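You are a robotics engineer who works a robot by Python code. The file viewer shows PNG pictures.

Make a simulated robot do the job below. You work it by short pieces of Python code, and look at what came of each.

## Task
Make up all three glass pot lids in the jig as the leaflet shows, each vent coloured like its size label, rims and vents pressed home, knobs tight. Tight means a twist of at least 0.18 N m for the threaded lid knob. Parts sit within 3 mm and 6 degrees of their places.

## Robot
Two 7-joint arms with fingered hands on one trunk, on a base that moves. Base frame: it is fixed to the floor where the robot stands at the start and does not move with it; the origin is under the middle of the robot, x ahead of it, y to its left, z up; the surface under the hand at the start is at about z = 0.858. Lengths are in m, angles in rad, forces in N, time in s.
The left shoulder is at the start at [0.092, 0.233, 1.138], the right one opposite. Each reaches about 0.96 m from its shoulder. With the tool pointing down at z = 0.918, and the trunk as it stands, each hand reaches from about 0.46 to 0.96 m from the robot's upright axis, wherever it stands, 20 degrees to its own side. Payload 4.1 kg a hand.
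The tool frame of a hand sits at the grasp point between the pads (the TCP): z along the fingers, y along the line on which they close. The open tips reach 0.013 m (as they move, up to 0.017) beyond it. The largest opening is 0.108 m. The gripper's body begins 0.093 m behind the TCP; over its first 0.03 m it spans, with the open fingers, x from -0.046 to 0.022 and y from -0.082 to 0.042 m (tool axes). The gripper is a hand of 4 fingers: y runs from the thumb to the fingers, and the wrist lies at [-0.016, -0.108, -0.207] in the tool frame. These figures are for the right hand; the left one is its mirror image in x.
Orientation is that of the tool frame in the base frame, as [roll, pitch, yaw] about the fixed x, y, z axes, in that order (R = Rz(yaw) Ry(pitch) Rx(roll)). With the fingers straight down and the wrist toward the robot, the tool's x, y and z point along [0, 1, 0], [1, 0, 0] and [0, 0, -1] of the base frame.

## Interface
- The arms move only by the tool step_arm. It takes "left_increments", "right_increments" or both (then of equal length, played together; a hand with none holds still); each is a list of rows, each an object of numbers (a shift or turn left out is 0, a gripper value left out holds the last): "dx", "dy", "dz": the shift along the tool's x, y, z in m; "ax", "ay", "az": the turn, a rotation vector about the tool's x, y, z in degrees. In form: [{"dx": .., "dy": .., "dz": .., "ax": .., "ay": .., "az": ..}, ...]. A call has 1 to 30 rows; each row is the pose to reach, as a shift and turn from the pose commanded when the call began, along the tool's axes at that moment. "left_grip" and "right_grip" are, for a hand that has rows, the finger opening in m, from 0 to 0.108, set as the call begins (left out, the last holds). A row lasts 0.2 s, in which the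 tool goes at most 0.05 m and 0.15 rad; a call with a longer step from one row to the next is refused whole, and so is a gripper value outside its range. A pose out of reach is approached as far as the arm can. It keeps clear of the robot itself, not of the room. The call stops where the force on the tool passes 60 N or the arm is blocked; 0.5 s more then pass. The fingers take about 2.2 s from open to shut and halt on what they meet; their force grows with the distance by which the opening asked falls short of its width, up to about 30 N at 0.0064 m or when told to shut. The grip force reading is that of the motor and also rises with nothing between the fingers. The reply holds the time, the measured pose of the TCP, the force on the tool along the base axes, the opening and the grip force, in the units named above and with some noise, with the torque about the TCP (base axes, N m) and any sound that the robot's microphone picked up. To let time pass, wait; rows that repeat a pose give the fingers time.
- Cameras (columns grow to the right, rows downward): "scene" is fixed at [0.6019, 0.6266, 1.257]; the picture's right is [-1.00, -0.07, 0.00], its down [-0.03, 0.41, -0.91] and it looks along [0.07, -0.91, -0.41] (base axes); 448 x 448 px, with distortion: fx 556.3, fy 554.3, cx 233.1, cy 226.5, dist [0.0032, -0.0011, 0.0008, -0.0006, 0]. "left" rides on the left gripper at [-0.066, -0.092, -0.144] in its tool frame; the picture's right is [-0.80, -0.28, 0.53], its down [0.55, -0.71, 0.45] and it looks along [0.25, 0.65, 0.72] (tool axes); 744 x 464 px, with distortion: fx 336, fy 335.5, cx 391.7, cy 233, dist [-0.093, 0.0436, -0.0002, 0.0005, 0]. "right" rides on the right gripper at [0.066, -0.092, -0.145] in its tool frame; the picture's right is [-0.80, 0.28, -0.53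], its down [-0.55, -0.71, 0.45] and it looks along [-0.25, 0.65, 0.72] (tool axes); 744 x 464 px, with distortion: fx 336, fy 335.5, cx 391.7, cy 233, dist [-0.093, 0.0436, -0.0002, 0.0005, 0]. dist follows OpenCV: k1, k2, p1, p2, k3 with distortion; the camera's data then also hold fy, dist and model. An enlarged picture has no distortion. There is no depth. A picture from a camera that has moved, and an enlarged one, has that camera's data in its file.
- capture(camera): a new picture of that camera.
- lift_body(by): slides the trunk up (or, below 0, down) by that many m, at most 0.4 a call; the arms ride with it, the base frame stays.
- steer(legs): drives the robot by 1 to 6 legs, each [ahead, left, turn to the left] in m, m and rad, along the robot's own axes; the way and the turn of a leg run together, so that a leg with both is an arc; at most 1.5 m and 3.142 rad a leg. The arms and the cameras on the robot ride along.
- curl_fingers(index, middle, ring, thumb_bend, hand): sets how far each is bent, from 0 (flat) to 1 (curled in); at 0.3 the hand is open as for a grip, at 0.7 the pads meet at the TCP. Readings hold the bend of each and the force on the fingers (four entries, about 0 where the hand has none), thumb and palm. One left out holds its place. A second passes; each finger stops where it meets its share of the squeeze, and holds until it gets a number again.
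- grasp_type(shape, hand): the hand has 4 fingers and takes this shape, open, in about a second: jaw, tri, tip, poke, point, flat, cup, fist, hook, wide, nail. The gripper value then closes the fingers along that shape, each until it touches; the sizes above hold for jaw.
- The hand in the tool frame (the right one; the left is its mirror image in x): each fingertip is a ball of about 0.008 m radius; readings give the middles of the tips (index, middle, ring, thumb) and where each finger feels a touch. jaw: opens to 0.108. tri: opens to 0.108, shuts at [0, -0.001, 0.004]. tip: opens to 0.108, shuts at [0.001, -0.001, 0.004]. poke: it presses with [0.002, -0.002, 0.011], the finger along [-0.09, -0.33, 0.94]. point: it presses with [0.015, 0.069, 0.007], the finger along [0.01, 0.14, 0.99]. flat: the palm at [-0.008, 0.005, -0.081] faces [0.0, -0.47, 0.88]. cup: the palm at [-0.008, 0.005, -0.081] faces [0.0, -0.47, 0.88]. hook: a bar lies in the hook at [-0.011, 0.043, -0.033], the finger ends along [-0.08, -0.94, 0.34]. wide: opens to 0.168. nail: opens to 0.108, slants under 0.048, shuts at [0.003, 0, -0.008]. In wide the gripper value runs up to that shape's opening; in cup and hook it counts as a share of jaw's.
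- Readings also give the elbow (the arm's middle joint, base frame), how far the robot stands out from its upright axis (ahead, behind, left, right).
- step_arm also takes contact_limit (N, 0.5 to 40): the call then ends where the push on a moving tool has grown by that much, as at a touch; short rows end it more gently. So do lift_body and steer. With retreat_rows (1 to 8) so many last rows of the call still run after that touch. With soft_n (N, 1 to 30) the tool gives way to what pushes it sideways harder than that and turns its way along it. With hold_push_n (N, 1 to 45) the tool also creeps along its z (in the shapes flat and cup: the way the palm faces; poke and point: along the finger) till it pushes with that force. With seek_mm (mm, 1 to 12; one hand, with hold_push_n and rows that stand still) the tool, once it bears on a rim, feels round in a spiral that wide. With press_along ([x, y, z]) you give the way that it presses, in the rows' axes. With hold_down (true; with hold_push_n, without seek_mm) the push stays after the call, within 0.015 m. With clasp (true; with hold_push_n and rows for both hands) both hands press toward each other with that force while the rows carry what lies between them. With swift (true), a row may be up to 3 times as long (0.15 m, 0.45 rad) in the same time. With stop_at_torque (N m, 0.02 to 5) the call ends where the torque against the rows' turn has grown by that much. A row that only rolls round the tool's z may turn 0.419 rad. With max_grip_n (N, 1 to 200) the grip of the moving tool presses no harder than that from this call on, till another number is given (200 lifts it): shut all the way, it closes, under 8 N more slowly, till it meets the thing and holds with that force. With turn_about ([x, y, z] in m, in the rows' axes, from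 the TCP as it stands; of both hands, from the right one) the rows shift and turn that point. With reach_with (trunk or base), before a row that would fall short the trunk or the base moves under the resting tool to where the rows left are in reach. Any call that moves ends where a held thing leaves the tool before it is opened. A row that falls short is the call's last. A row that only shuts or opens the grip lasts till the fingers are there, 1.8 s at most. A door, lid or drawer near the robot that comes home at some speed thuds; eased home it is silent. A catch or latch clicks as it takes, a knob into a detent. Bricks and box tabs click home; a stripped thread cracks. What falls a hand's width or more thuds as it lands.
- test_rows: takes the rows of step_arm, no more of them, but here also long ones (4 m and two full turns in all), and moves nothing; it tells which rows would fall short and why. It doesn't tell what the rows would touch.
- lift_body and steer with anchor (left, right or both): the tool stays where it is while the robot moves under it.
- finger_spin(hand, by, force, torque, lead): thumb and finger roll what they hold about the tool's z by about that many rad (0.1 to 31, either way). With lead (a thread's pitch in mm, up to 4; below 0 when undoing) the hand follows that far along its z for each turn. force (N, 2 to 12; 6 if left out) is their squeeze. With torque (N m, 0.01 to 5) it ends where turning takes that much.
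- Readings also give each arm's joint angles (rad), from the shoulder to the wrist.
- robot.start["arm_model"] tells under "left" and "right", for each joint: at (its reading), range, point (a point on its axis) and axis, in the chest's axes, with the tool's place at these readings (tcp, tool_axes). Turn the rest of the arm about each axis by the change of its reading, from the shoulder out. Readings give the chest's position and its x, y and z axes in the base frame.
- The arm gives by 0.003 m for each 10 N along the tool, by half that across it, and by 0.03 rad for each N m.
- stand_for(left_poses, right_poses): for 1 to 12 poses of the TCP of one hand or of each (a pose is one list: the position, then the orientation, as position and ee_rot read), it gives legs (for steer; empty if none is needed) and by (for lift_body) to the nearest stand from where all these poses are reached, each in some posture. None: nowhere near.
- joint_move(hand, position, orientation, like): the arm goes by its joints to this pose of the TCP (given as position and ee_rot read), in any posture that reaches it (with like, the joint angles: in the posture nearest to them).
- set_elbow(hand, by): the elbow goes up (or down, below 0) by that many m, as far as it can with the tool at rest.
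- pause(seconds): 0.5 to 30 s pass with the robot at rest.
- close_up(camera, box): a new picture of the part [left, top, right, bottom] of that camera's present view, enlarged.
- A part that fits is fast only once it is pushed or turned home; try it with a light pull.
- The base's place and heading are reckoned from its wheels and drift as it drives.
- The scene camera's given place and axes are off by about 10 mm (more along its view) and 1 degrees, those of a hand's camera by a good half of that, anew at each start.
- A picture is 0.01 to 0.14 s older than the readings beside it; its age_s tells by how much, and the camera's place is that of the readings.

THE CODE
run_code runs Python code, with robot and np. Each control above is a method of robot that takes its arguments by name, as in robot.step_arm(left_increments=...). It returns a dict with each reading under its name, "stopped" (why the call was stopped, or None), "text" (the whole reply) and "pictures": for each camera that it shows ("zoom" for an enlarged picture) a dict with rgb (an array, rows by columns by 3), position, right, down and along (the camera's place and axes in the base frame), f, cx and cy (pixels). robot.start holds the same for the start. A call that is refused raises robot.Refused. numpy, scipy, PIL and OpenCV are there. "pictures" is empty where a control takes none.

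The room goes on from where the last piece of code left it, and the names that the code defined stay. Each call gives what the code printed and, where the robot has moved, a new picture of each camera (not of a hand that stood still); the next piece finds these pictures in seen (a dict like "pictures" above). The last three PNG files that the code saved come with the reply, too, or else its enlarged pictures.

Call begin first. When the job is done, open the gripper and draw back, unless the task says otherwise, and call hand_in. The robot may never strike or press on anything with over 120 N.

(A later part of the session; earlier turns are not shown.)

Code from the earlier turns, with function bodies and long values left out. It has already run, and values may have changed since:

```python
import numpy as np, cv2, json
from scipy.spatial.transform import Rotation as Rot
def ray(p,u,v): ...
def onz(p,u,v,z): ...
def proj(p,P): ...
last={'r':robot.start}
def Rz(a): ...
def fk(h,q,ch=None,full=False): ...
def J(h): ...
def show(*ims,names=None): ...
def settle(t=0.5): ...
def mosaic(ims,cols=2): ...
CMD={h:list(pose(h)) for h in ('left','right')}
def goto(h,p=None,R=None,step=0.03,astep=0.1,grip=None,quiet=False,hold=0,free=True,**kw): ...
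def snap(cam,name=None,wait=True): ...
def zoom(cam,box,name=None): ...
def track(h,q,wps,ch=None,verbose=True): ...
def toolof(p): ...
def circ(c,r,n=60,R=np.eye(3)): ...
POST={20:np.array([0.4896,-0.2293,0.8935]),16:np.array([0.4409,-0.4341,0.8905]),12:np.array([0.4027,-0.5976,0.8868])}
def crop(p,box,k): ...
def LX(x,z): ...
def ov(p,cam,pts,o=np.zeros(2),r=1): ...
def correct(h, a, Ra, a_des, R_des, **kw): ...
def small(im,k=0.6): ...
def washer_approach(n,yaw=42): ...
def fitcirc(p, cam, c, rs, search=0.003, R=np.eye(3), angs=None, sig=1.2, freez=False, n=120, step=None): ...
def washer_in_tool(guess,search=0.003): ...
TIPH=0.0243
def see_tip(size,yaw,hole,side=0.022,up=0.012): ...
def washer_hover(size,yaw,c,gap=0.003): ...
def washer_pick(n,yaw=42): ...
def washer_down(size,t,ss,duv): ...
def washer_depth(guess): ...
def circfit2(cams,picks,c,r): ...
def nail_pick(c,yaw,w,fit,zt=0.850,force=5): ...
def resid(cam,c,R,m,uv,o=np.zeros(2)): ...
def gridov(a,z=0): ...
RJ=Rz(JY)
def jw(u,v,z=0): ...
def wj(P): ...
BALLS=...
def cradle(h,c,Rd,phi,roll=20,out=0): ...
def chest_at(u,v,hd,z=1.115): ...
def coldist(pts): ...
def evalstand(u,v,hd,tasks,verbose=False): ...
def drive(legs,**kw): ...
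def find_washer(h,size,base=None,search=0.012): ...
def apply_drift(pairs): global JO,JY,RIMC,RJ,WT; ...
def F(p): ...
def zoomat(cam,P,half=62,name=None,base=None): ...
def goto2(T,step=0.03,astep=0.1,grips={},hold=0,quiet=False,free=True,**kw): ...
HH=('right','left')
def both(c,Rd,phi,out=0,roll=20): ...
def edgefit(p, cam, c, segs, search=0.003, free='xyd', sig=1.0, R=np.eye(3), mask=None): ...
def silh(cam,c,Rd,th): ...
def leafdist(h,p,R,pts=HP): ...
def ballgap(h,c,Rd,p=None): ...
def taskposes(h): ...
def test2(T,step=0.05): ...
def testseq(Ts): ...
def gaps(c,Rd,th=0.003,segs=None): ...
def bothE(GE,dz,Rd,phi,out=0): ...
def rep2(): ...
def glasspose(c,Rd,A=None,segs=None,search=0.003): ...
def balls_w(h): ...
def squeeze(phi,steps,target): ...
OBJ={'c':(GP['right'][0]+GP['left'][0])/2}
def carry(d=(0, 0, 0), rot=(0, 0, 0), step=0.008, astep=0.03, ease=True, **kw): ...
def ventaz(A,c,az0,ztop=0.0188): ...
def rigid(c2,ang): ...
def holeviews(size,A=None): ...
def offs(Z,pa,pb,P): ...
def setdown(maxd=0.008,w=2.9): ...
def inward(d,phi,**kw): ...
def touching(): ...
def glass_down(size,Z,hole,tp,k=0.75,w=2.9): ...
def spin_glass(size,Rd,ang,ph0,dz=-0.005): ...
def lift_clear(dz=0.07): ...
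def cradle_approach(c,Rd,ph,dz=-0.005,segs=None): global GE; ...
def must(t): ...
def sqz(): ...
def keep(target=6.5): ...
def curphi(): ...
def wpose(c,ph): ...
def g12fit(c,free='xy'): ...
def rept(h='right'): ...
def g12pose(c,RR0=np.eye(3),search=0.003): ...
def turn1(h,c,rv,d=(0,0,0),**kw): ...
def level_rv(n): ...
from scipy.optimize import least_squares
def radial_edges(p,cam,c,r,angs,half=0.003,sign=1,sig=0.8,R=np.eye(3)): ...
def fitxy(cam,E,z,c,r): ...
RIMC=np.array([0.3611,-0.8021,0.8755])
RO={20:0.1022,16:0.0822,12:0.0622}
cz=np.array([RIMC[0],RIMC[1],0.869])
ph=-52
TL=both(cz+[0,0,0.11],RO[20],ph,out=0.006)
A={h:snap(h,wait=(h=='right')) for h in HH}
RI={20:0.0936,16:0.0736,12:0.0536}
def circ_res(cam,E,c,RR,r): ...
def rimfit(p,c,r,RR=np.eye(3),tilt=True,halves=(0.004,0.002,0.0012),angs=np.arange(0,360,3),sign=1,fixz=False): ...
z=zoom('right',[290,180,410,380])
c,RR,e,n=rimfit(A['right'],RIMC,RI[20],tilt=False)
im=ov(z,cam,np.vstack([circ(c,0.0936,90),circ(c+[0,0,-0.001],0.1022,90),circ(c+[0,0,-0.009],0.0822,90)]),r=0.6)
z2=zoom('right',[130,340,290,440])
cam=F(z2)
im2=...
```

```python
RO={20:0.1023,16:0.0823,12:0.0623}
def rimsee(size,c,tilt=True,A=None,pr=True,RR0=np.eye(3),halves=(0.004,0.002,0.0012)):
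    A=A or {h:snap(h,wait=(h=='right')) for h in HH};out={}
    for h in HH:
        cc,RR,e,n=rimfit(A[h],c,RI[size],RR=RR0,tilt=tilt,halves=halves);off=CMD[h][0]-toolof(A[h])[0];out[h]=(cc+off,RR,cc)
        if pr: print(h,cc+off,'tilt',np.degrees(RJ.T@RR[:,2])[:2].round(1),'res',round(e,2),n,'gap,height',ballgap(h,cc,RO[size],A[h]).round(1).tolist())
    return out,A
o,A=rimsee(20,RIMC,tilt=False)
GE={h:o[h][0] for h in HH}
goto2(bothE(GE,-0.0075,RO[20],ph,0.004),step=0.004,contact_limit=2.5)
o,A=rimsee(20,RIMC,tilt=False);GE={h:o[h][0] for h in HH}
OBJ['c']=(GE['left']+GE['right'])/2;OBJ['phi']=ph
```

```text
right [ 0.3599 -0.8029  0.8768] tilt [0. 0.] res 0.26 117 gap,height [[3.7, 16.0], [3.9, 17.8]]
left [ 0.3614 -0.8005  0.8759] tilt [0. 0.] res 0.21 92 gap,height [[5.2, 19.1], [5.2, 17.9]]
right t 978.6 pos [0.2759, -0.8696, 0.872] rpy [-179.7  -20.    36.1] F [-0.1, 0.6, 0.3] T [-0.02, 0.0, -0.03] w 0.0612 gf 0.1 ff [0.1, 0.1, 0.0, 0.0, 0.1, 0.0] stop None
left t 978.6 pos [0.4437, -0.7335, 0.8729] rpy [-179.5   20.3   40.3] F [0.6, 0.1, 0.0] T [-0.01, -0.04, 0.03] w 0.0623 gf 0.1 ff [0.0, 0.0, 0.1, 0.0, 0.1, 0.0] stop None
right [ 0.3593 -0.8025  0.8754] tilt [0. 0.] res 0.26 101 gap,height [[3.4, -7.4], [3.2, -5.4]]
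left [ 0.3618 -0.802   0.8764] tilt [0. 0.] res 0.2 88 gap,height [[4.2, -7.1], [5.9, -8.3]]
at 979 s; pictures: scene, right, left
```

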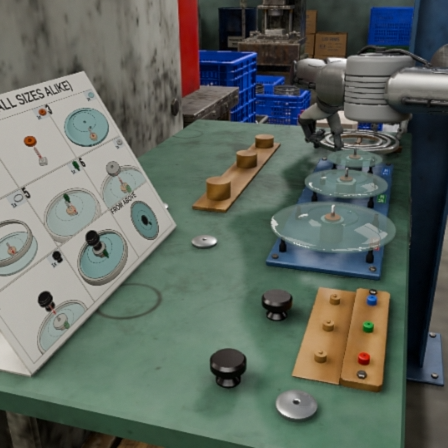

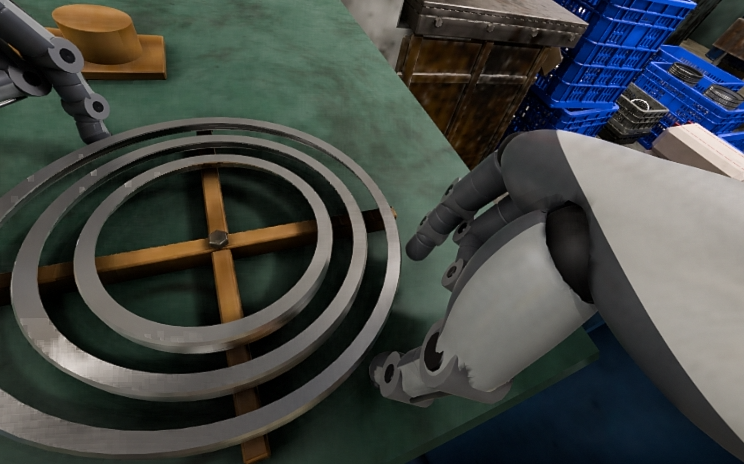

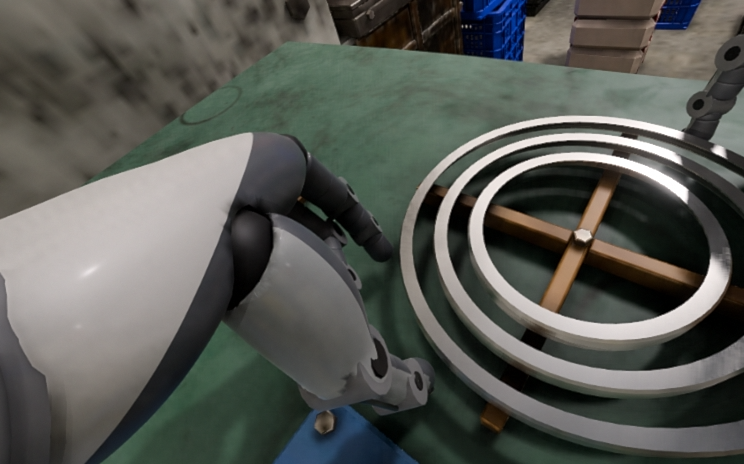

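```python
n=Rz(ph)@[0,1,0]
goto2({'right':(CMD['right'][0]+[0,0,-0.001],CMD['right'][1]),'left':(CMD['left'][0]-n*0.0012,CMD['left'][1])},step=0.001,quiet=True,free=False)
tot=squeeze(ph,(0.004,0.0015,0.001,0.001,0.001,0.001),3.8)
carry([0,0,0.010],step=0.002);settle(1.0);rep2()
o,A=rimsee(20,OBJ['c']);print(OBJ)
```

```text
4.0 squeeze 0.3
5.5 squeeze 2.4
6.5 squeeze 3.3
7.5 squeeze 4.5
   right F [-3.79, -2.54, 0.68] ff [1.4, 2.9] tips [[0.1, 37.8, 5.5], [-4.3, -39.1, 2.2]] touch [[4.9, 35.2, 7.2], [1.5, -35.9, 4.9]]
   left F [3.6, 2.64, 0.07] ff [2.1, 2.3] tips [[-0.1, 38.1, 3.2], [4.6, -40.0, 3.4]] touch [[-5.0, 36.2, 4.9], [-2.7, -37.0, 5.4]]
   right F [-3.36, -2.81, -0.24] ff [1.9, 2.5] tips [[0.1, 37.8, 5.5], [-4.3, -39.1, 2.2]] touch [[5.1, 35.6, 6.9], [2.5, -36.1, 4.6]]
   left F [3.42, 2.97, -0.26] ff [1.9, 2.6] tips [[-0.1, 38.1, 3.2], [4.6, -40.0, 3.4]] touch [[-4.7, 35.8, 4.2], [-1.9, -37.6, 5.4]]
right [ 0.3609 -0.8025  0.8859] tilt [0.3 0.1] res 0.2 104 gap,height [[-2.8, -8.9], [-1.1, -7.0]]
left [ 0.3596 -0.8013  0.8854] tilt [-0.5 -0.1] res 0.19 91 gap,height [[-2.2, -6.0], [-1.6, -7.3]]
{'c': array([ 0.3605, -0.8022,  0.8859]), 'phi': -52}
at 990 s; pictures: scene, right, left
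```

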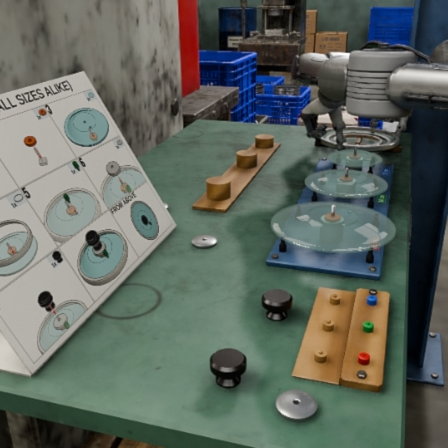

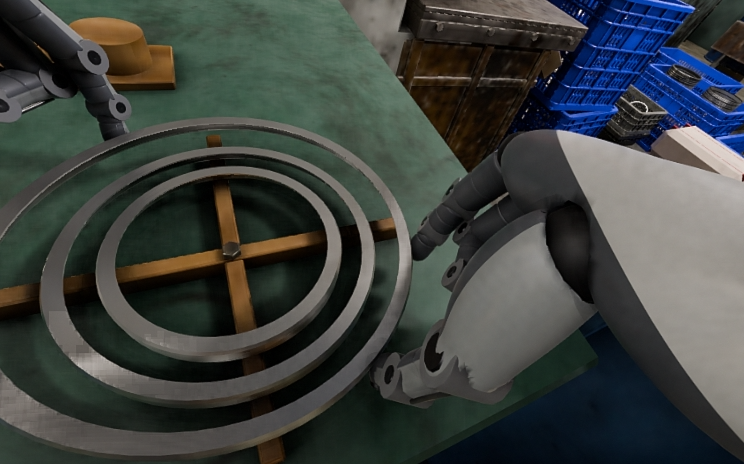

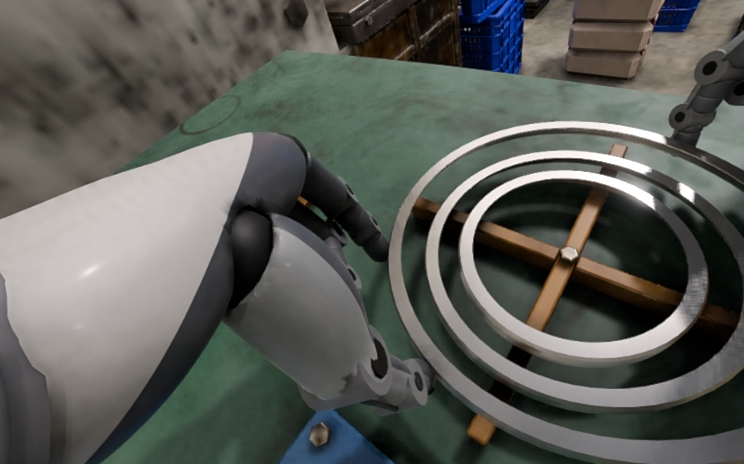

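```python
def keep2(lo=4.2,hi=6.5,target=5.2):
    settle();f=sqz()
    if f<lo or f>hi:
        inward(np.clip((target-f)/1.2*0.001,-0.002,0.003),curphi());settle()
    print('  squeeze',round(f,1),'->',round(sqz(),1),touching())
def okr(r): assert not r['stopped'] and 'out of reach' not in r['text'],r['text'][:300]
def rim_to(size,ph1,zc=0.952,nseg=4):
    keep2()
    okr(carry([0,0,zc-OBJ['c'][2]],step=0.008));keep2()
    d=np.r_[POST[size][:2]-OBJ['c'][:2],0];dr=ph1-OBJ['phi']
    for k in range(nseg):
        okr(carry(d/nseg,rot=(0,0,dr/nseg),step=0.012));OBJ['phi']+=dr/nseg;keep2()
rim_to(20,-14)
o,A=rimsee(20,OBJ['c']);print(OBJ)
```

```text
squeeze 4.5 -> 4.5 {'right': [1.9, 2.7], 'left': [1.6, 2.7]}
  squeeze 4.2 -> 4.2 {'right': [1.5, 2.8], 'left': [2.2, 2.4]}
  squeeze 4.2 -> 5.5 {'right': [1.5, 3.9], 'left': [2.8, 2.6]}
  squeeze 4.5 -> 4.5 {'right': [1.4, 3.2], 'left': [2.8, 1.6]}
  squeeze 4.2 -> 4.9 {'right': [2.1, 3.0], 'left': [3.0, 2.0]}
  squeeze 6.0 -> 6.0 {'right': [2.2, 4.3], 'left': [3.6, 2.6]}
right [ 0.4886 -0.2309  0.9504] tilt [-0.1 -0. ] res 0.22 65 gap,height [[-2.1, -7.7], [-3.2, -6.0]]
left [ 0.4884 -0.2316  0.9525] tilt [-0.3  0. ] res 0.18 71 gap,height [[-1.5, -6.8], [-2.4, -7.8]]
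{'c': array([ 0.4887, -0.2309,  0.952 ]), 'phi': -14.0}
at 1010 s; pictures: scene, right, left
```

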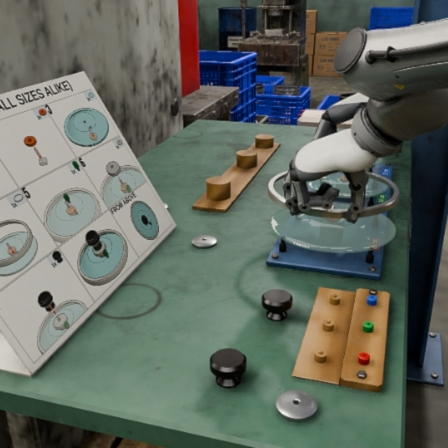

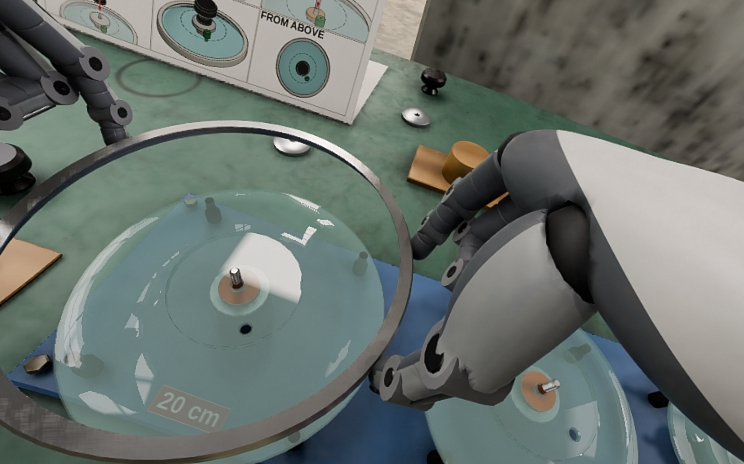

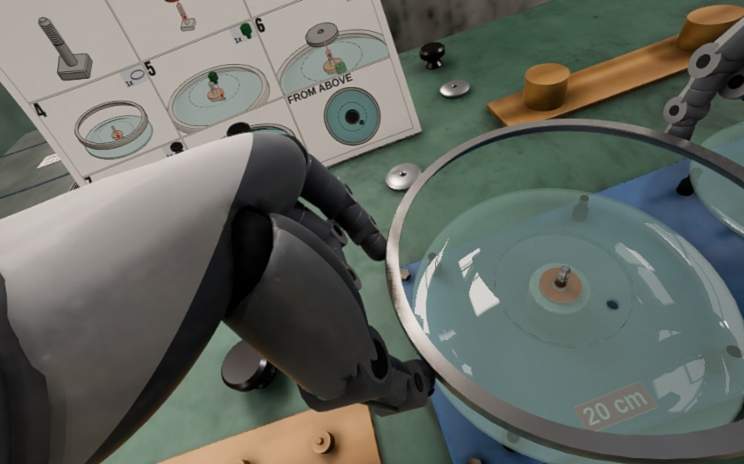

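```python
okr(carry([0,0,0.912-OBJ['c'][2]],step=0.005));keep2()
GZ=0.8845
def glassfit(p,size,c=None,free='xyd'):
    c=np.r_[POST[size][:2],GZ] if c is None else c;cam=F(p)
    return edgefit(p,cam,c,silh(cam,c,size/200,0.003),free=free,search=0.003)
def rim_vs_glass(size):
    o,A=rimsee(size,OBJ['c']);D=[];ims=[]
    for h in HH:
        g,RR,sc=glassfit(A[h],size);d=g-o[h][2];D.append(d)
        t=POST[size]+[0,0,TIPH];z=zoomat(h,t,62,base=A[h]);tc,s2=fitcirc(z,F(z),np.r_[t[:2],g[2]+t[2]-GZ],[(0.0018,0)],0.003,n=40)
        print('  ',h,'glass',g,round(sc,2),'glass-rim',(d*1000).round(2),'tip-rim',((tc-o[h][2])*1000).round(2),round(s2,2))
        ims.append(ov(A[h],F(A[h]),np.vstack([circ(g,size/200,60),circ(o[h][2],RI[size],60)]),r=0.6))
    show(*ims);return D,o
D,o=rim_vs_glass(20)
```

```text
squeeze 4.9 -> 4.9 {'right': [1.4, 3.7], 'left': [3.2, 1.6]}
right [ 0.4916 -0.2306  0.9096] tilt [ 0.7 -0.6] res 0.23 62 gap,height [[-2.1, -7.1], [-0.5, -5.4]]
left [ 0.4891 -0.2319  0.9112] tilt [-0.3 -0.2] res 0.24 71 gap,height [[-1.6, -5.5], [-1.9, -6.5]]
   right glass [ 0.4872 -0.2297  0.8839] 0.68 glass-rim [ -5.71   1.55 -25.61] tip-rim [-5.88  0.82  9.19] 1.71
   left glass [ 0.4862 -0.2307  0.8856] 0.85 glass-rim [ -4.12  -0.17 -25.57] tip-rim [-4.27 -0.01  9.23] 0.77
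at 1012 s; pictures: scene, right, left, show0.png, show1.png
```

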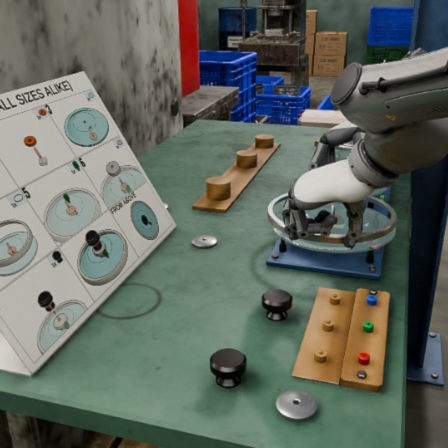

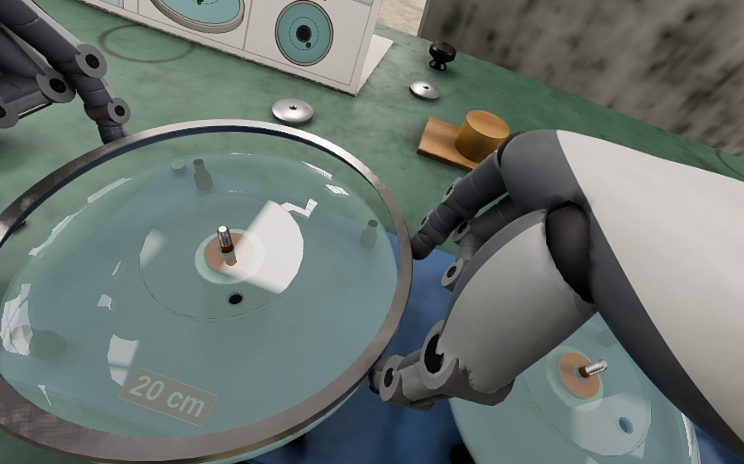

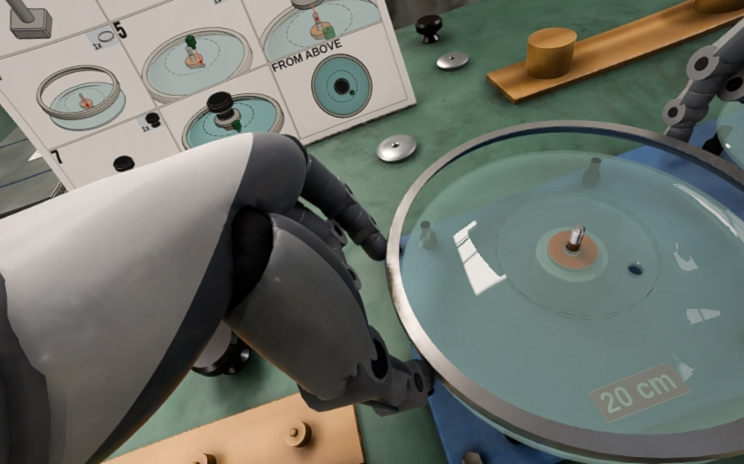

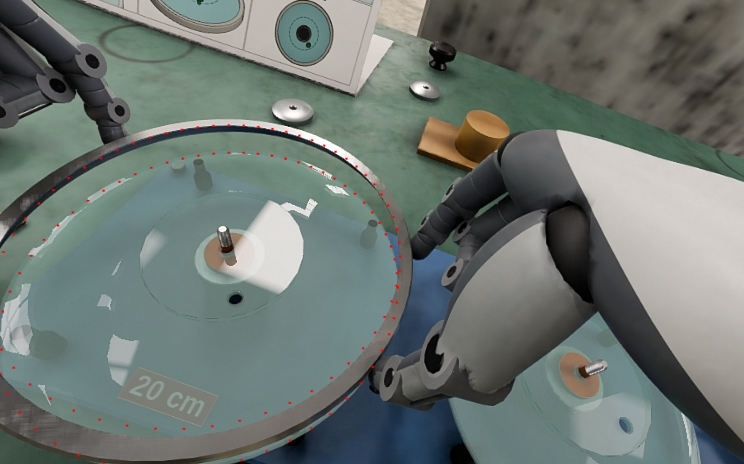

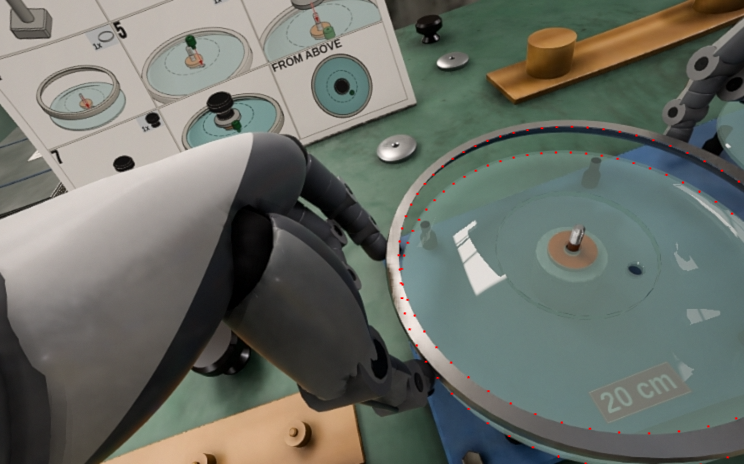

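```python
okr(carry([-0.0035,0.0005,-0.008],step=0.003));settle()
def radial_edges2(p,cam,c,r,angs,half=0.002,sig=0.8,R=np.eye(3),thr=0.25):
    img=cv2.GaussianBlur(np.sqrt(p['rgb'].astype(np.float32)),(0,0),sig);H,W=img.shape[:2];out=[]
    rs=np.linspace(r-half,r+half,41)
    for a in angs:
        P=c+np.c_[rs*np.cos(np.radians(a)),rs*np.sin(np.radians(a)),0*rs]@R.T
        if ((P-cam['position'])@cam['along']).min()<0.02: continue
        uv=proj(cam,P).astype(np.float32)
        if uv[:,0].min()<3 or uv[:,0].max()>W-3 or uv[:,1].min()<3 or uv[:,1].max()>H-3: continue
        v=cv2.remap(img,uv[:,:1],uv[:,1:],cv2.INTER_CUBIC)[:,0];g=np.linalg.norm(np.gradient(cv2.GaussianBlur(v[:,None,:],(0,0),1.2)[:,0],axis=0),axis=1)
        g=g/(np.linalg.norm(uv[-1]-uv[0])/40);k=np.argmax(g[3:-3])+3
        if g[k]<thr or k in (3,37): continue
        d=np.clip((g[k-1]-g[k+1])/(2*(g[k-1]-2*g[k]+g[k+1])+1e-9),-1,1);out.append(uv[k]+d*(uv[k+1]-uv[k-1])/2)
    return np.array(out).reshape(-1,2)
def multifit(pics,c,segf,RR=np.eye(3),halves=(0.003,0.0015,0.001),tilt=True,thr=0.2):
    c=np.array(c,float)
    for hf in halves:
        O=[]
        for p in pics:
            cam=F(p)
            for r,dz,an in segf(cam,c):
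                E=radial_edges2(p,cam,c+RR[:,2]*dz,r,an,hf,R=RR,thr=thr)
                if len(E): O.append((cam,(np.array([ray(cam,u,v) for u,v in E]),),r,dz,E))
        def un(x): return c+x[:3]*1e-3,(Rot.from_rotvec([x[3]*0.01,x[4]*0.01,0]).as_matrix()@RR if tilt else RR)
        def f(x):
            cc,Q=un(x);return np.concatenate([circ_res(cam,D,cc+Q[:,2]*dz,Q,r) for cam,D,r,dz,_ in O]+[x*0.01])
        s=least_squares(f,np.zeros(5),loss='cauchy',f_scale=0.3);c,RR=un(s.x)
    k=0;st=[]
    for o in O: m=len(o[4]);st.append((m,round(float(np.median(s.fun[k:k+m])),2),round(float(np.median(abs(s.fun[k:k+m]))),2)));k+=m
    return c,RR,st,O
def rimsegs(size):
    def f(cam,c):
        a=np.arange(0,360,2.);U=np.c_[np.cos(np.radians(a)),np.sin(np.radians(a))];v=cam['position'][:2]-c[:2]
        s=((v-U*RI[size])*U).sum(1)
        return [(RI[size],0,a[s>-0.06]),(RO[size]-0.0003,-0.0008,a[s<-0.10])]
    return f
A={h:snap(h,wait=False) for h in HH};ims=[]
for h in HH:
    c,RR,st,O=multifit([A[h]],OBJ['c'],rimsegs(20));g,_,sc=glassfit(A[h],20)
    print(h,c,np.degrees(RJ.T@RR[:,2])[:2].round(1),st,'glass',g,round(sc,2),((g-c)*1000).round(2))
    im=A[h]['rgb'].copy()
    for o in O:
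        for u,v in o[4]: cv2.circle(im,(int(round(u)),int(round(v))),0,(255,0,0),-1)
    ims.append(cv2.resize(im,None,fx=2,fy=2,interpolation=cv2.INTER_CUBIC))
show(*ims)
```

```text
right [ 0.4861 -0.2293  0.9016] [-0.3  0.5] [(67, 0.0, 0.16), (76, -0.01, 0.14)] glass [ 0.4872 -0.2298  0.8899] 0.89 [  1.12  -0.51 -11.68]
left [ 0.4867 -0.2294  0.904 ] [-0.1  0.6] [(60, 0.03, 0.17), (63, -0.02, 0.21)] glass [ 0.4863 -0.2306  0.8928] 1.02 [ -0.36  -1.19 -11.21]
at 1014 s; pictures: scene, right, left, show0.png, show1.png
```

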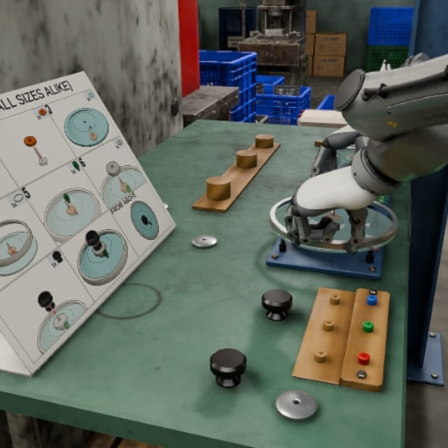

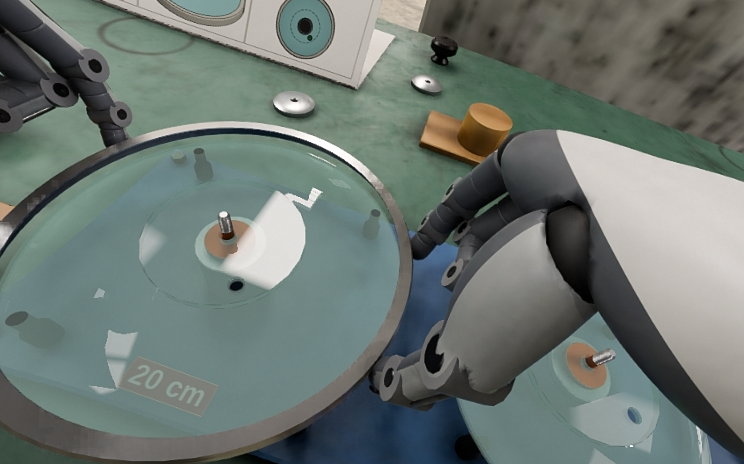

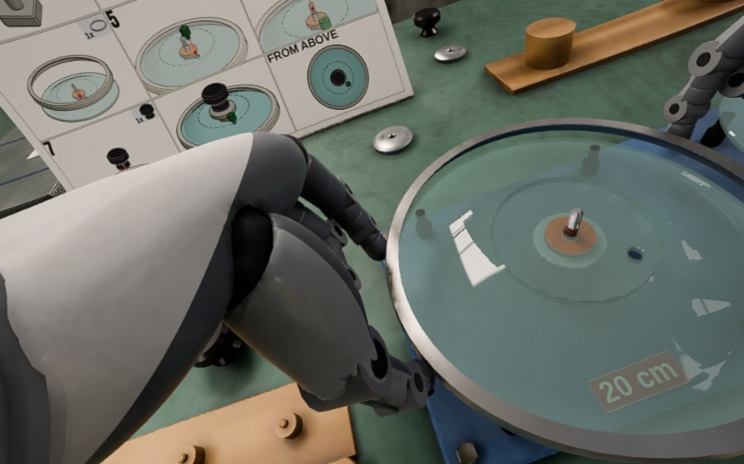

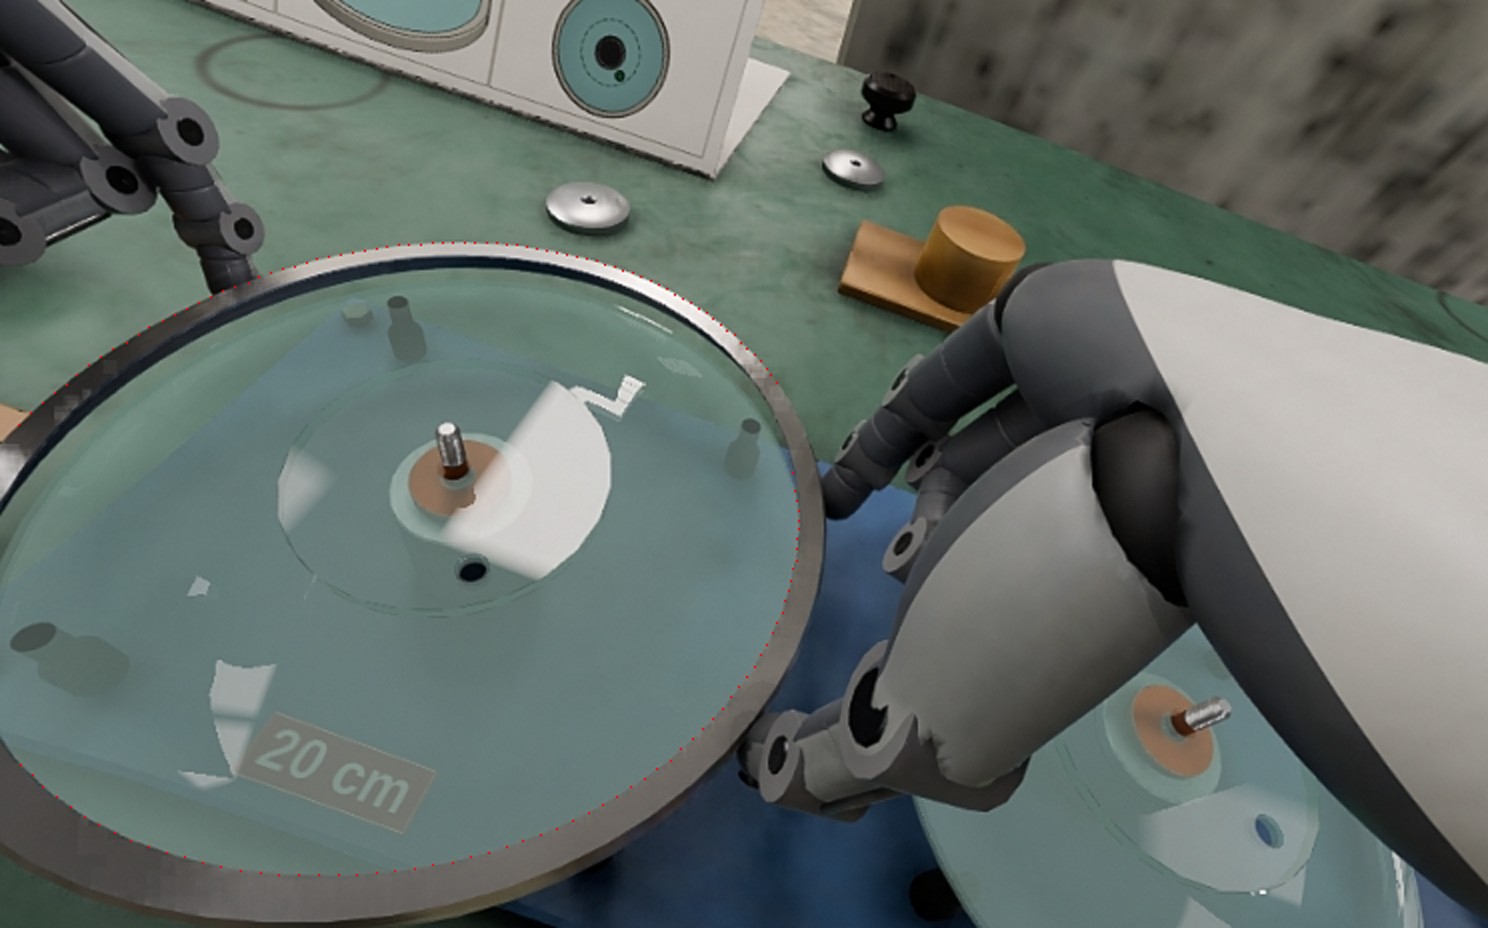

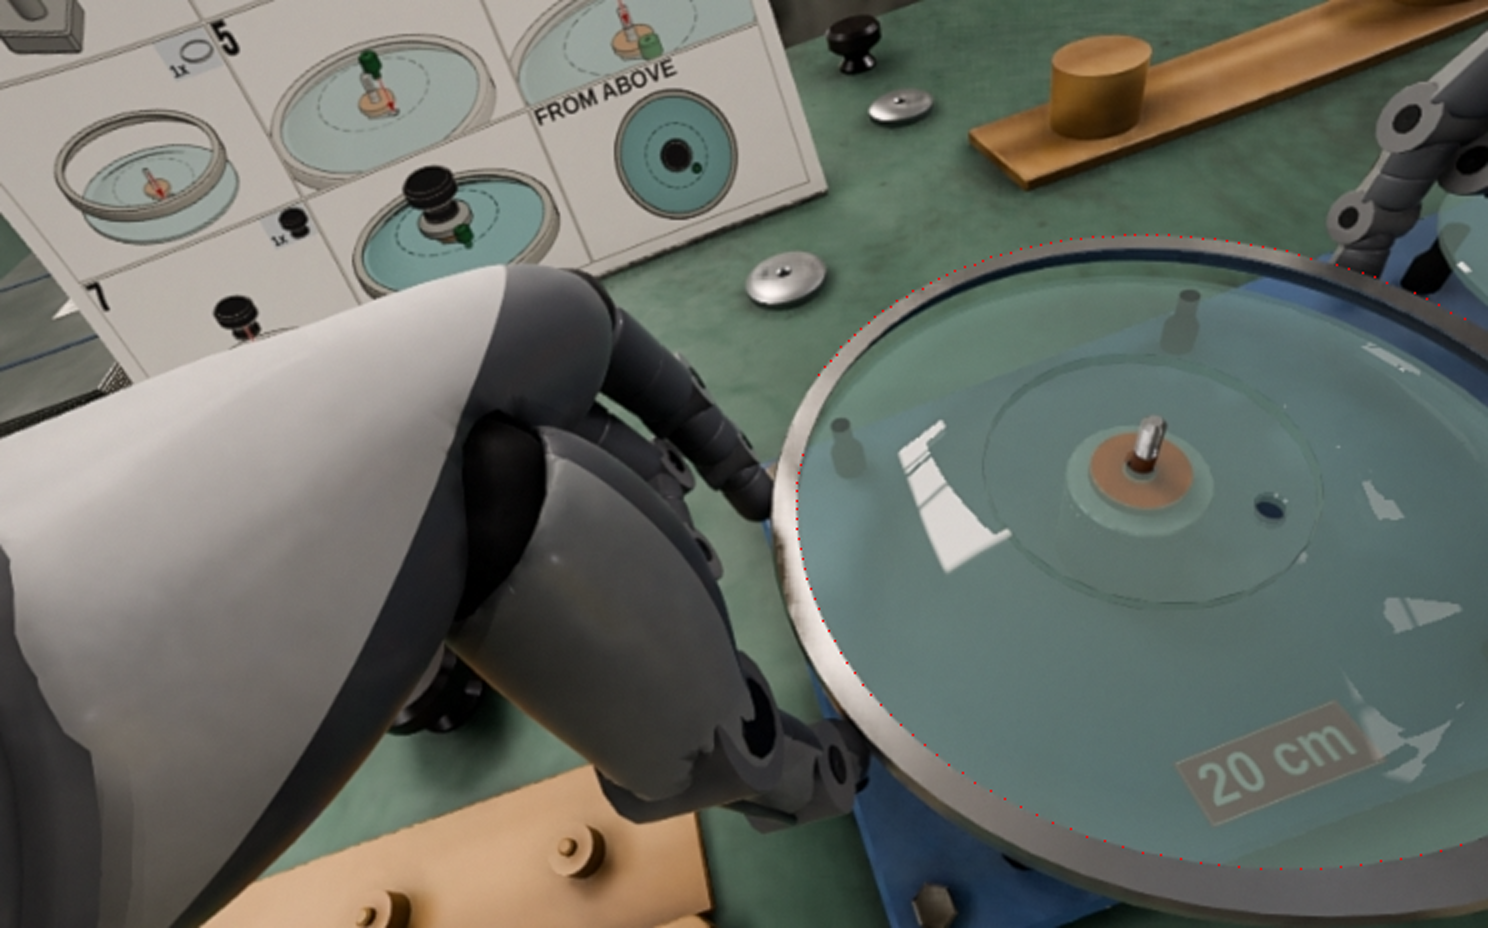

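```python
def rim_rel(size,A=None,show_=True):
    A=A or {h:snap(h,wait=(h=='right')) for h in HH};C={};rays=[];ims=[];res={}
    t=POST[size]+[0,0,TIPH];PL=[]
    for h in HH:
        c,RR,st,O=multifit([A[h]],OBJ['c'],rimsegs(size));C[h]=c;res[h]=(c,RR)
        z=zoomat(h,t,62,base=A[h]);cam=F(z);tc,s2=fitcirc(z,cam,t,[(0.0018,0)],0.004,n=40)
        o=np.array(cam['position']);d=tc-o;d/=np.linalg.norm(d);rays.append((o-c,d))
        ims.append(crop(dict(z,rgb=ov(z,cam,circ(tc,0.0018,16),r=0.6)),(222,81,522,381),1)['rgb'])
        zp=POST[size][2]+0.008;cam=F(A[h]);cc=np.r_[onz(F(z),*proj(F(z),tc),t[2])[:2],zp];r=0.042
        for hf in (0.003,0.0015):
            E=radial_edges2(A[h],cam,cc,r,np.arange(0,360,4),hf,thr=0.05);x,e,n=fitxy(cam,E,zp,cc,r);cc=np.r_[x[:2],zp];r=x[2]
        d2=cc-o;d2/=np.linalg.norm(d2);PL.append((o-c,d2))
        print(h,'rim',c,'tilt',np.degrees(RJ.T@RR[:,2])[:2].round(1),st,'tipscore',round(s2,2),'plateau r',round(r,4),round(e,2),n)
    def inter(rays):
        M=sum(np.eye(3)-np.outer(d,d) for o,d in rays);P=np.linalg.solve(M,sum((np.eye(3)-np.outer(d,d))@o for o,d in rays))
        return P,[np.linalg.norm(np.cross(P-o,d)) for o,d in rays]
    P,e=inter(rays);Q,e2=inter(PL)
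    print('  tip-rim',(P*1000).round(2),round(e[0]*1000,2),' plateau-rim',(Q*1000).round(2),round(e2[0]*1000,2))
    if show_: show(mosaic(ims))
    return P,Q,res
P,Q,res=rim_rel(20,A)
```

```text
right rim [ 0.4861 -0.2293  0.9016] tilt [-0.3  0.5] [(67, 0.0, 0.16), (76, -0.01, 0.14)] tipscore 1.65 plateau r 0.0408 0.24 89
left rim [ 0.4867 -0.2294  0.904 ] tilt [-0.1  0.6] [(60, 0.03, 0.17), (63, -0.02, 0.21)] tipscore 0.9 plateau r 0.0414 0.22 90
  tip-rim [ 0.09 -0.42 16.93] 0.26  plateau-rim [0.36 0.19 1.47] 0.11
at 1014 s; pictures: show0.png
```

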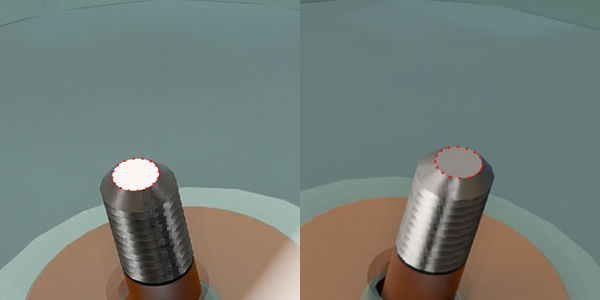

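```python
okr(carry([0.0003,0,0],step=0.001));z0=OBJ['c'][2]
r=carry([0,0,-0.016],step=0.001,contact_limit=2.0,ease=False);settle(1.0);print('down',z0-OBJ['c'][2],r['stopped']);rep2()
P,Q,res=rim_rel(20)
```

```text
! ["stopped in row 10 (right hand): the force on the tool changed by as much as was asked; the commanded pose now lies on the row's line, as far along as the tool got"]
down 0.007428920061128386 stopped in row 10 (right hand): the force on the tool changed by as much as was asked; the commanded pose now lies on the row's line, as far along as the tool got
   right F [-1.92, -5.19, -0.33] ff [1.9, 4.2] tips [[-1.7, 38.8, 5.3], [-4.7, -40.6, 2.9]] touch [[5.0, 35.9, 7.6], [2.3, -38.0, 5.4]]
   left F [1.84, 5.25, 0.15] ff [3.5, 2.3] tips [[1.4, 40.2, 2.5], [3.8, -40.7, 3.0]] touch [[-4.0, 38.4, 4.5], [-2.0, -37.0, 5.2]]
right rim [ 0.4878 -0.2311  0.8954] tilt [-0.3  0.1] [(68, -0.0, 0.17), (74, -0.02, 0.19)] tipscore 1.56 plateau r 0.0408 0.18 89
left rim [ 0.4874 -0.2282  0.8971] tilt [-0.   0.3] [(59, 0.02, 0.17), (65, -0.03, 0.2)] tipscore 0.82 plateau r 0.0409 0.3 84
  tip-rim [-0.21 -0.48 23.56] 0.18  plateau-rim [-0.13  0.16  7.83] 0.19
at 1018 s; pictures: scene, right, left, show0.png
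```

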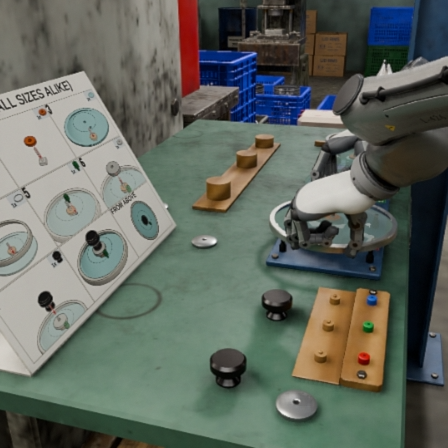

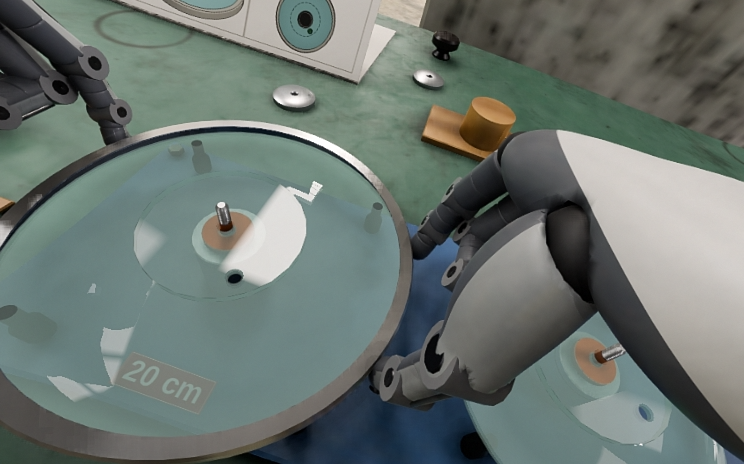

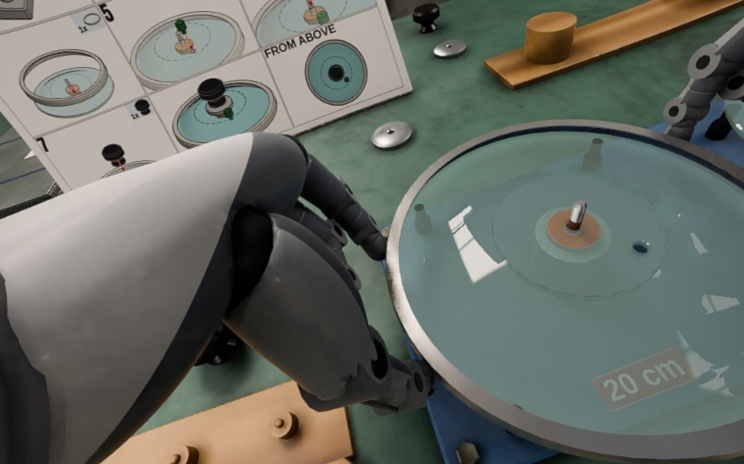

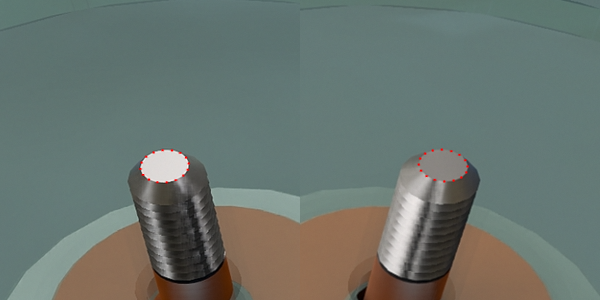

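```python
def fz2(): return last['r']['left_mean force'][2],last['r']['right_mean force'][2]
def stepdown(n,lim=2.5,d=0.001):
    for k in range(n):
        carry([0,0,-d]);settle(1.0);f=fz2();print('  ',round(OBJ['c'][2],4),'fz L,R',f,'sq',round(sqz(),1),'Fsum',(np.array(last['r']['left_mean force'])+last['r']['right_mean force']).round(1))
        if sum(f)>lim: break
stepdown(8)
P,Q,res=rim_rel(20,show_=False);rep2()
```

```text
0.8956 fz L,R (-0.07, -0.1) sq 5.8 Fsum [-0.3 -0.1 -0.2]
   0.8946 fz L,R (-0.28, -0.35) sq 6.9 Fsum [-0.3  0.2 -0.6]
   0.8936 fz L,R (-0.32, -0.43) sq 6.2 Fsum [-0.1  0.  -0.8]
   0.8926 fz L,R (-0.22, -0.06) sq 6.3 Fsum [ 0.3  0.3 -0.3]
   0.8916 fz L,R (-0.48, -0.36) sq 6.8 Fsum [-0.1 -0.4 -0.8]
   0.8906 fz L,R (-0.31, 0.0) sq 6.9 Fsum [-0.   0.2 -0.3]
   0.8896 fz L,R (-0.04, -0.23) sq 6.0 Fsum [-0.2  0.2 -0.3]
   0.8886 fz L,R (0.55, -0.36) sq 6.0 Fsum [-0.4  0.2  0.2]
right rim [ 0.4878 -0.2304  0.8879] tilt [-0.4 -0. ] [(68, 0.01, 0.17), (76, 0.02, 0.16)] tipscore 1.41 plateau r 0.0408 0.18 88
left rim [ 0.4879 -0.2281  0.8891] tilt [-0.3  0.3] [(59, -0.02, 0.16), (66, -0.04, 0.19)] tipscore 0.82 plateau r 0.0408 0.21 80
  tip-rim [ 0.25 -1.04 31.07] 0.1  plateau-rim [ 0.34 -0.36 15.31] 0.09
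   right F [-2.09, -6.02, -0.25] ff [2.1, 4.2] tips [[-1.7, 38.8, 5.3], [-4.7, -40.6, 2.9]] touch [[3.9, 36.2, 5.6], [2.3, -38.1, 5.1]]
   left F [1.97, 6.14, 0.44] ff [3.4, 2.8] tips [[1.4, 40.2, 2.5], [3.8, -40.7, 3.0]] touch [[-4.0, 37.5, 6.1], [-1.8, -36.6, 4.7]]
at 1031 s; pictures: scene, right, left, 1583_zoom.png, 1584_zoom.png
```

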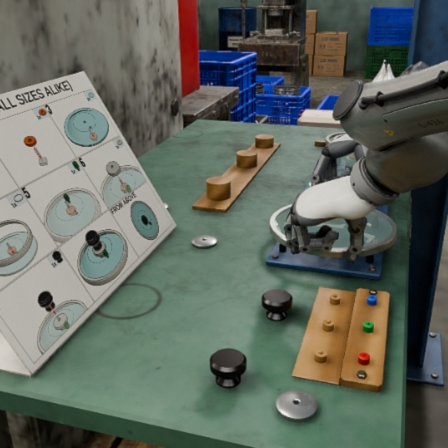

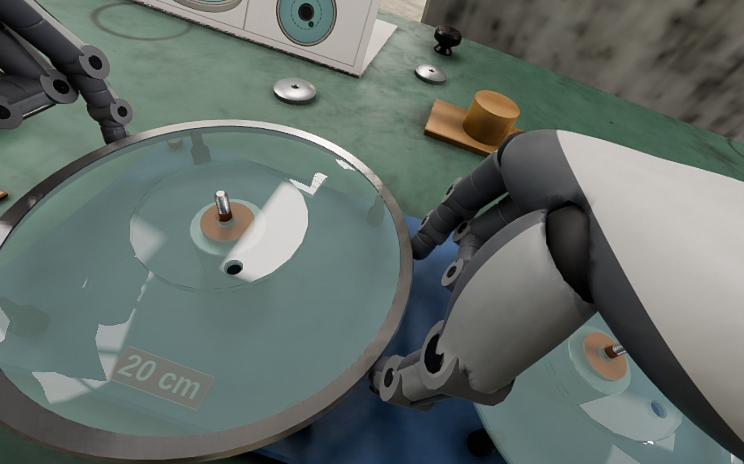

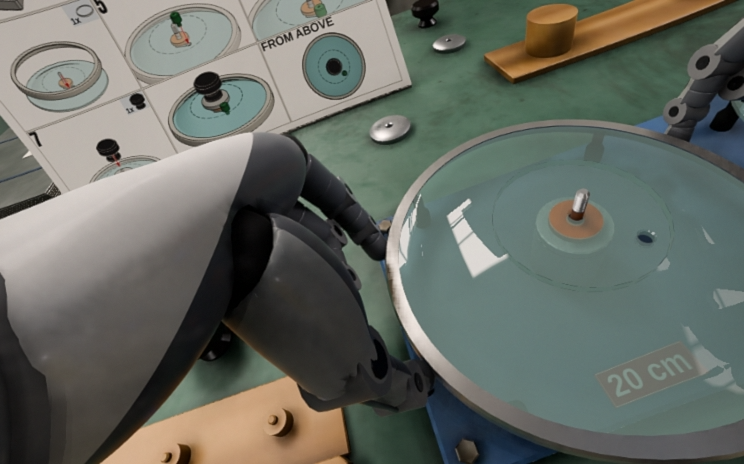

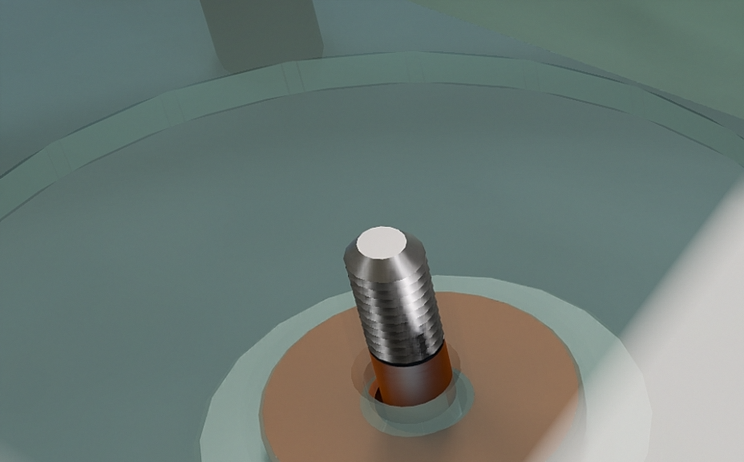

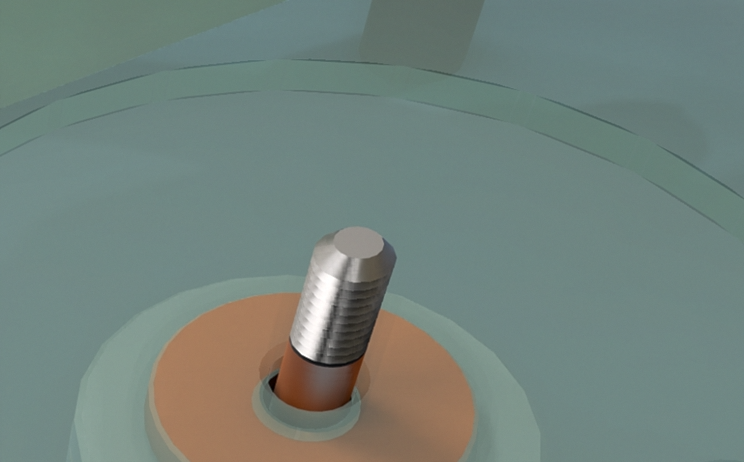

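```python
stepdown(4,lim=3.0)
P,Q,res=rim_rel(20,show_=False);rep2()
z=zoomat('scene',POST[20],70);show(z)
```

```text
! ['heard: snap']
   0.8876 fz L,R (2.99, 1.06) sq 6.8 Fsum [-0.  -0.2  4.1]
right rim [ 0.4878 -0.2305  0.8875] tilt [-0.3 -0.1] [(68, 0.02, 0.14), (74, -0.02, 0.16)] tipscore 1.42 plateau r 0.0405 0.17 85
left rim [ 0.4879 -0.2284  0.8893] tilt [-0.3  0.2] [(58, 0.03, 0.2), (65, 0.02, 0.23)] tipscore 0.8 plateau r 0.0408 0.25 85
  tip-rim [ 0.14 -0.72 30.89] 0.07  plateau-rim [ 0.14 -0.07 15.07] 0.0
   right F [-2.25, -6.39, 1.13] ff [2.4, 4.8] tips [[-1.7, 38.8, 5.3], [-4.7, -40.6, 2.9]] touch [[3.1, 36.5, 6.2], [1.5, -38.0, 5.4]]
   left F [1.35, 6.11, 3.01] ff [3.6, 2.9] tips [[1.4, 40.2, 2.5], [3.8, -40.7, 3.0]] touch [[-3.8, 36.9, 4.9], [-1.8, -38.8, 5.6]]
at 1033 s; pictures: scene, show0.png
```

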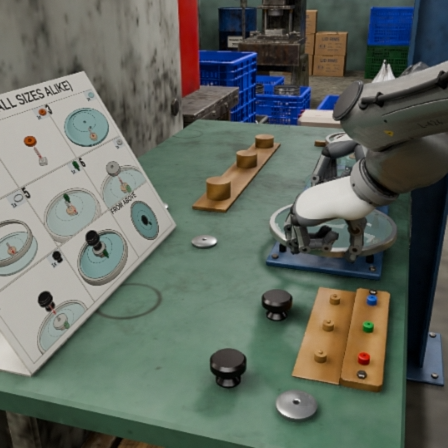

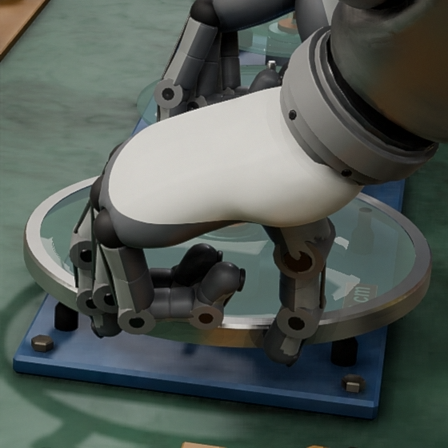

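```python
stepdown(1,lim=30)
for k in range(4):
    carry([0,0,0.001]);settle(1.0);print(round(OBJ['c'][2],4),fz2())
P,Q,res=rim_rel(20,show_=False);rep2()
```

```text
0.8866 fz L,R (3.39, 2.67) sq 7.3 Fsum [-0.9 -0.2  6.1]
0.8876 (1.95, 2.11)
0.8886 (-0.07, 0.15)
0.8896 (-0.46, -1.2)
0.8906 (-1.62, -1.98)
right rim [ 0.4879 -0.2305  0.8886] tilt [-0.3 -0.3] [(68, 0.02, 0.13), (74, -0.03, 0.17)] tipscore 1.33 plateau r 0.0411 0.24 86
left rim [ 0.4883 -0.228   0.8901] tilt [-0.2 -0. ] [(58, 0.02, 0.15), (66, 0.01, 0.21)] tipscore 0.79 plateau r 0.0409 0.21 80
  tip-rim [ 0.17 -0.11 30.66] 0.18  plateau-rim [ 0.25 -0.05 15.17] 0.24
   right F [-1.89, -6.23, -1.53] ff [2.2, 4.9] tips [[-1.7, 38.8, 5.3], [-4.7, -40.6, 2.9]] touch [[4.7, 35.7, 5.7], [2.0, -38.7, 4.5]]
   left F [2.09, 5.89, -1.93] ff [3.9, 2.6] tips [[1.4, 40.2, 2.5], [3.8, -40.7, 3.0]] touch [[-4.1, 38.1, 4.6], [-1.5, -38.1, 5.0]]
at 1041 s; pictures: scene, 1609_zoom.png, 1610_zoom.png
```

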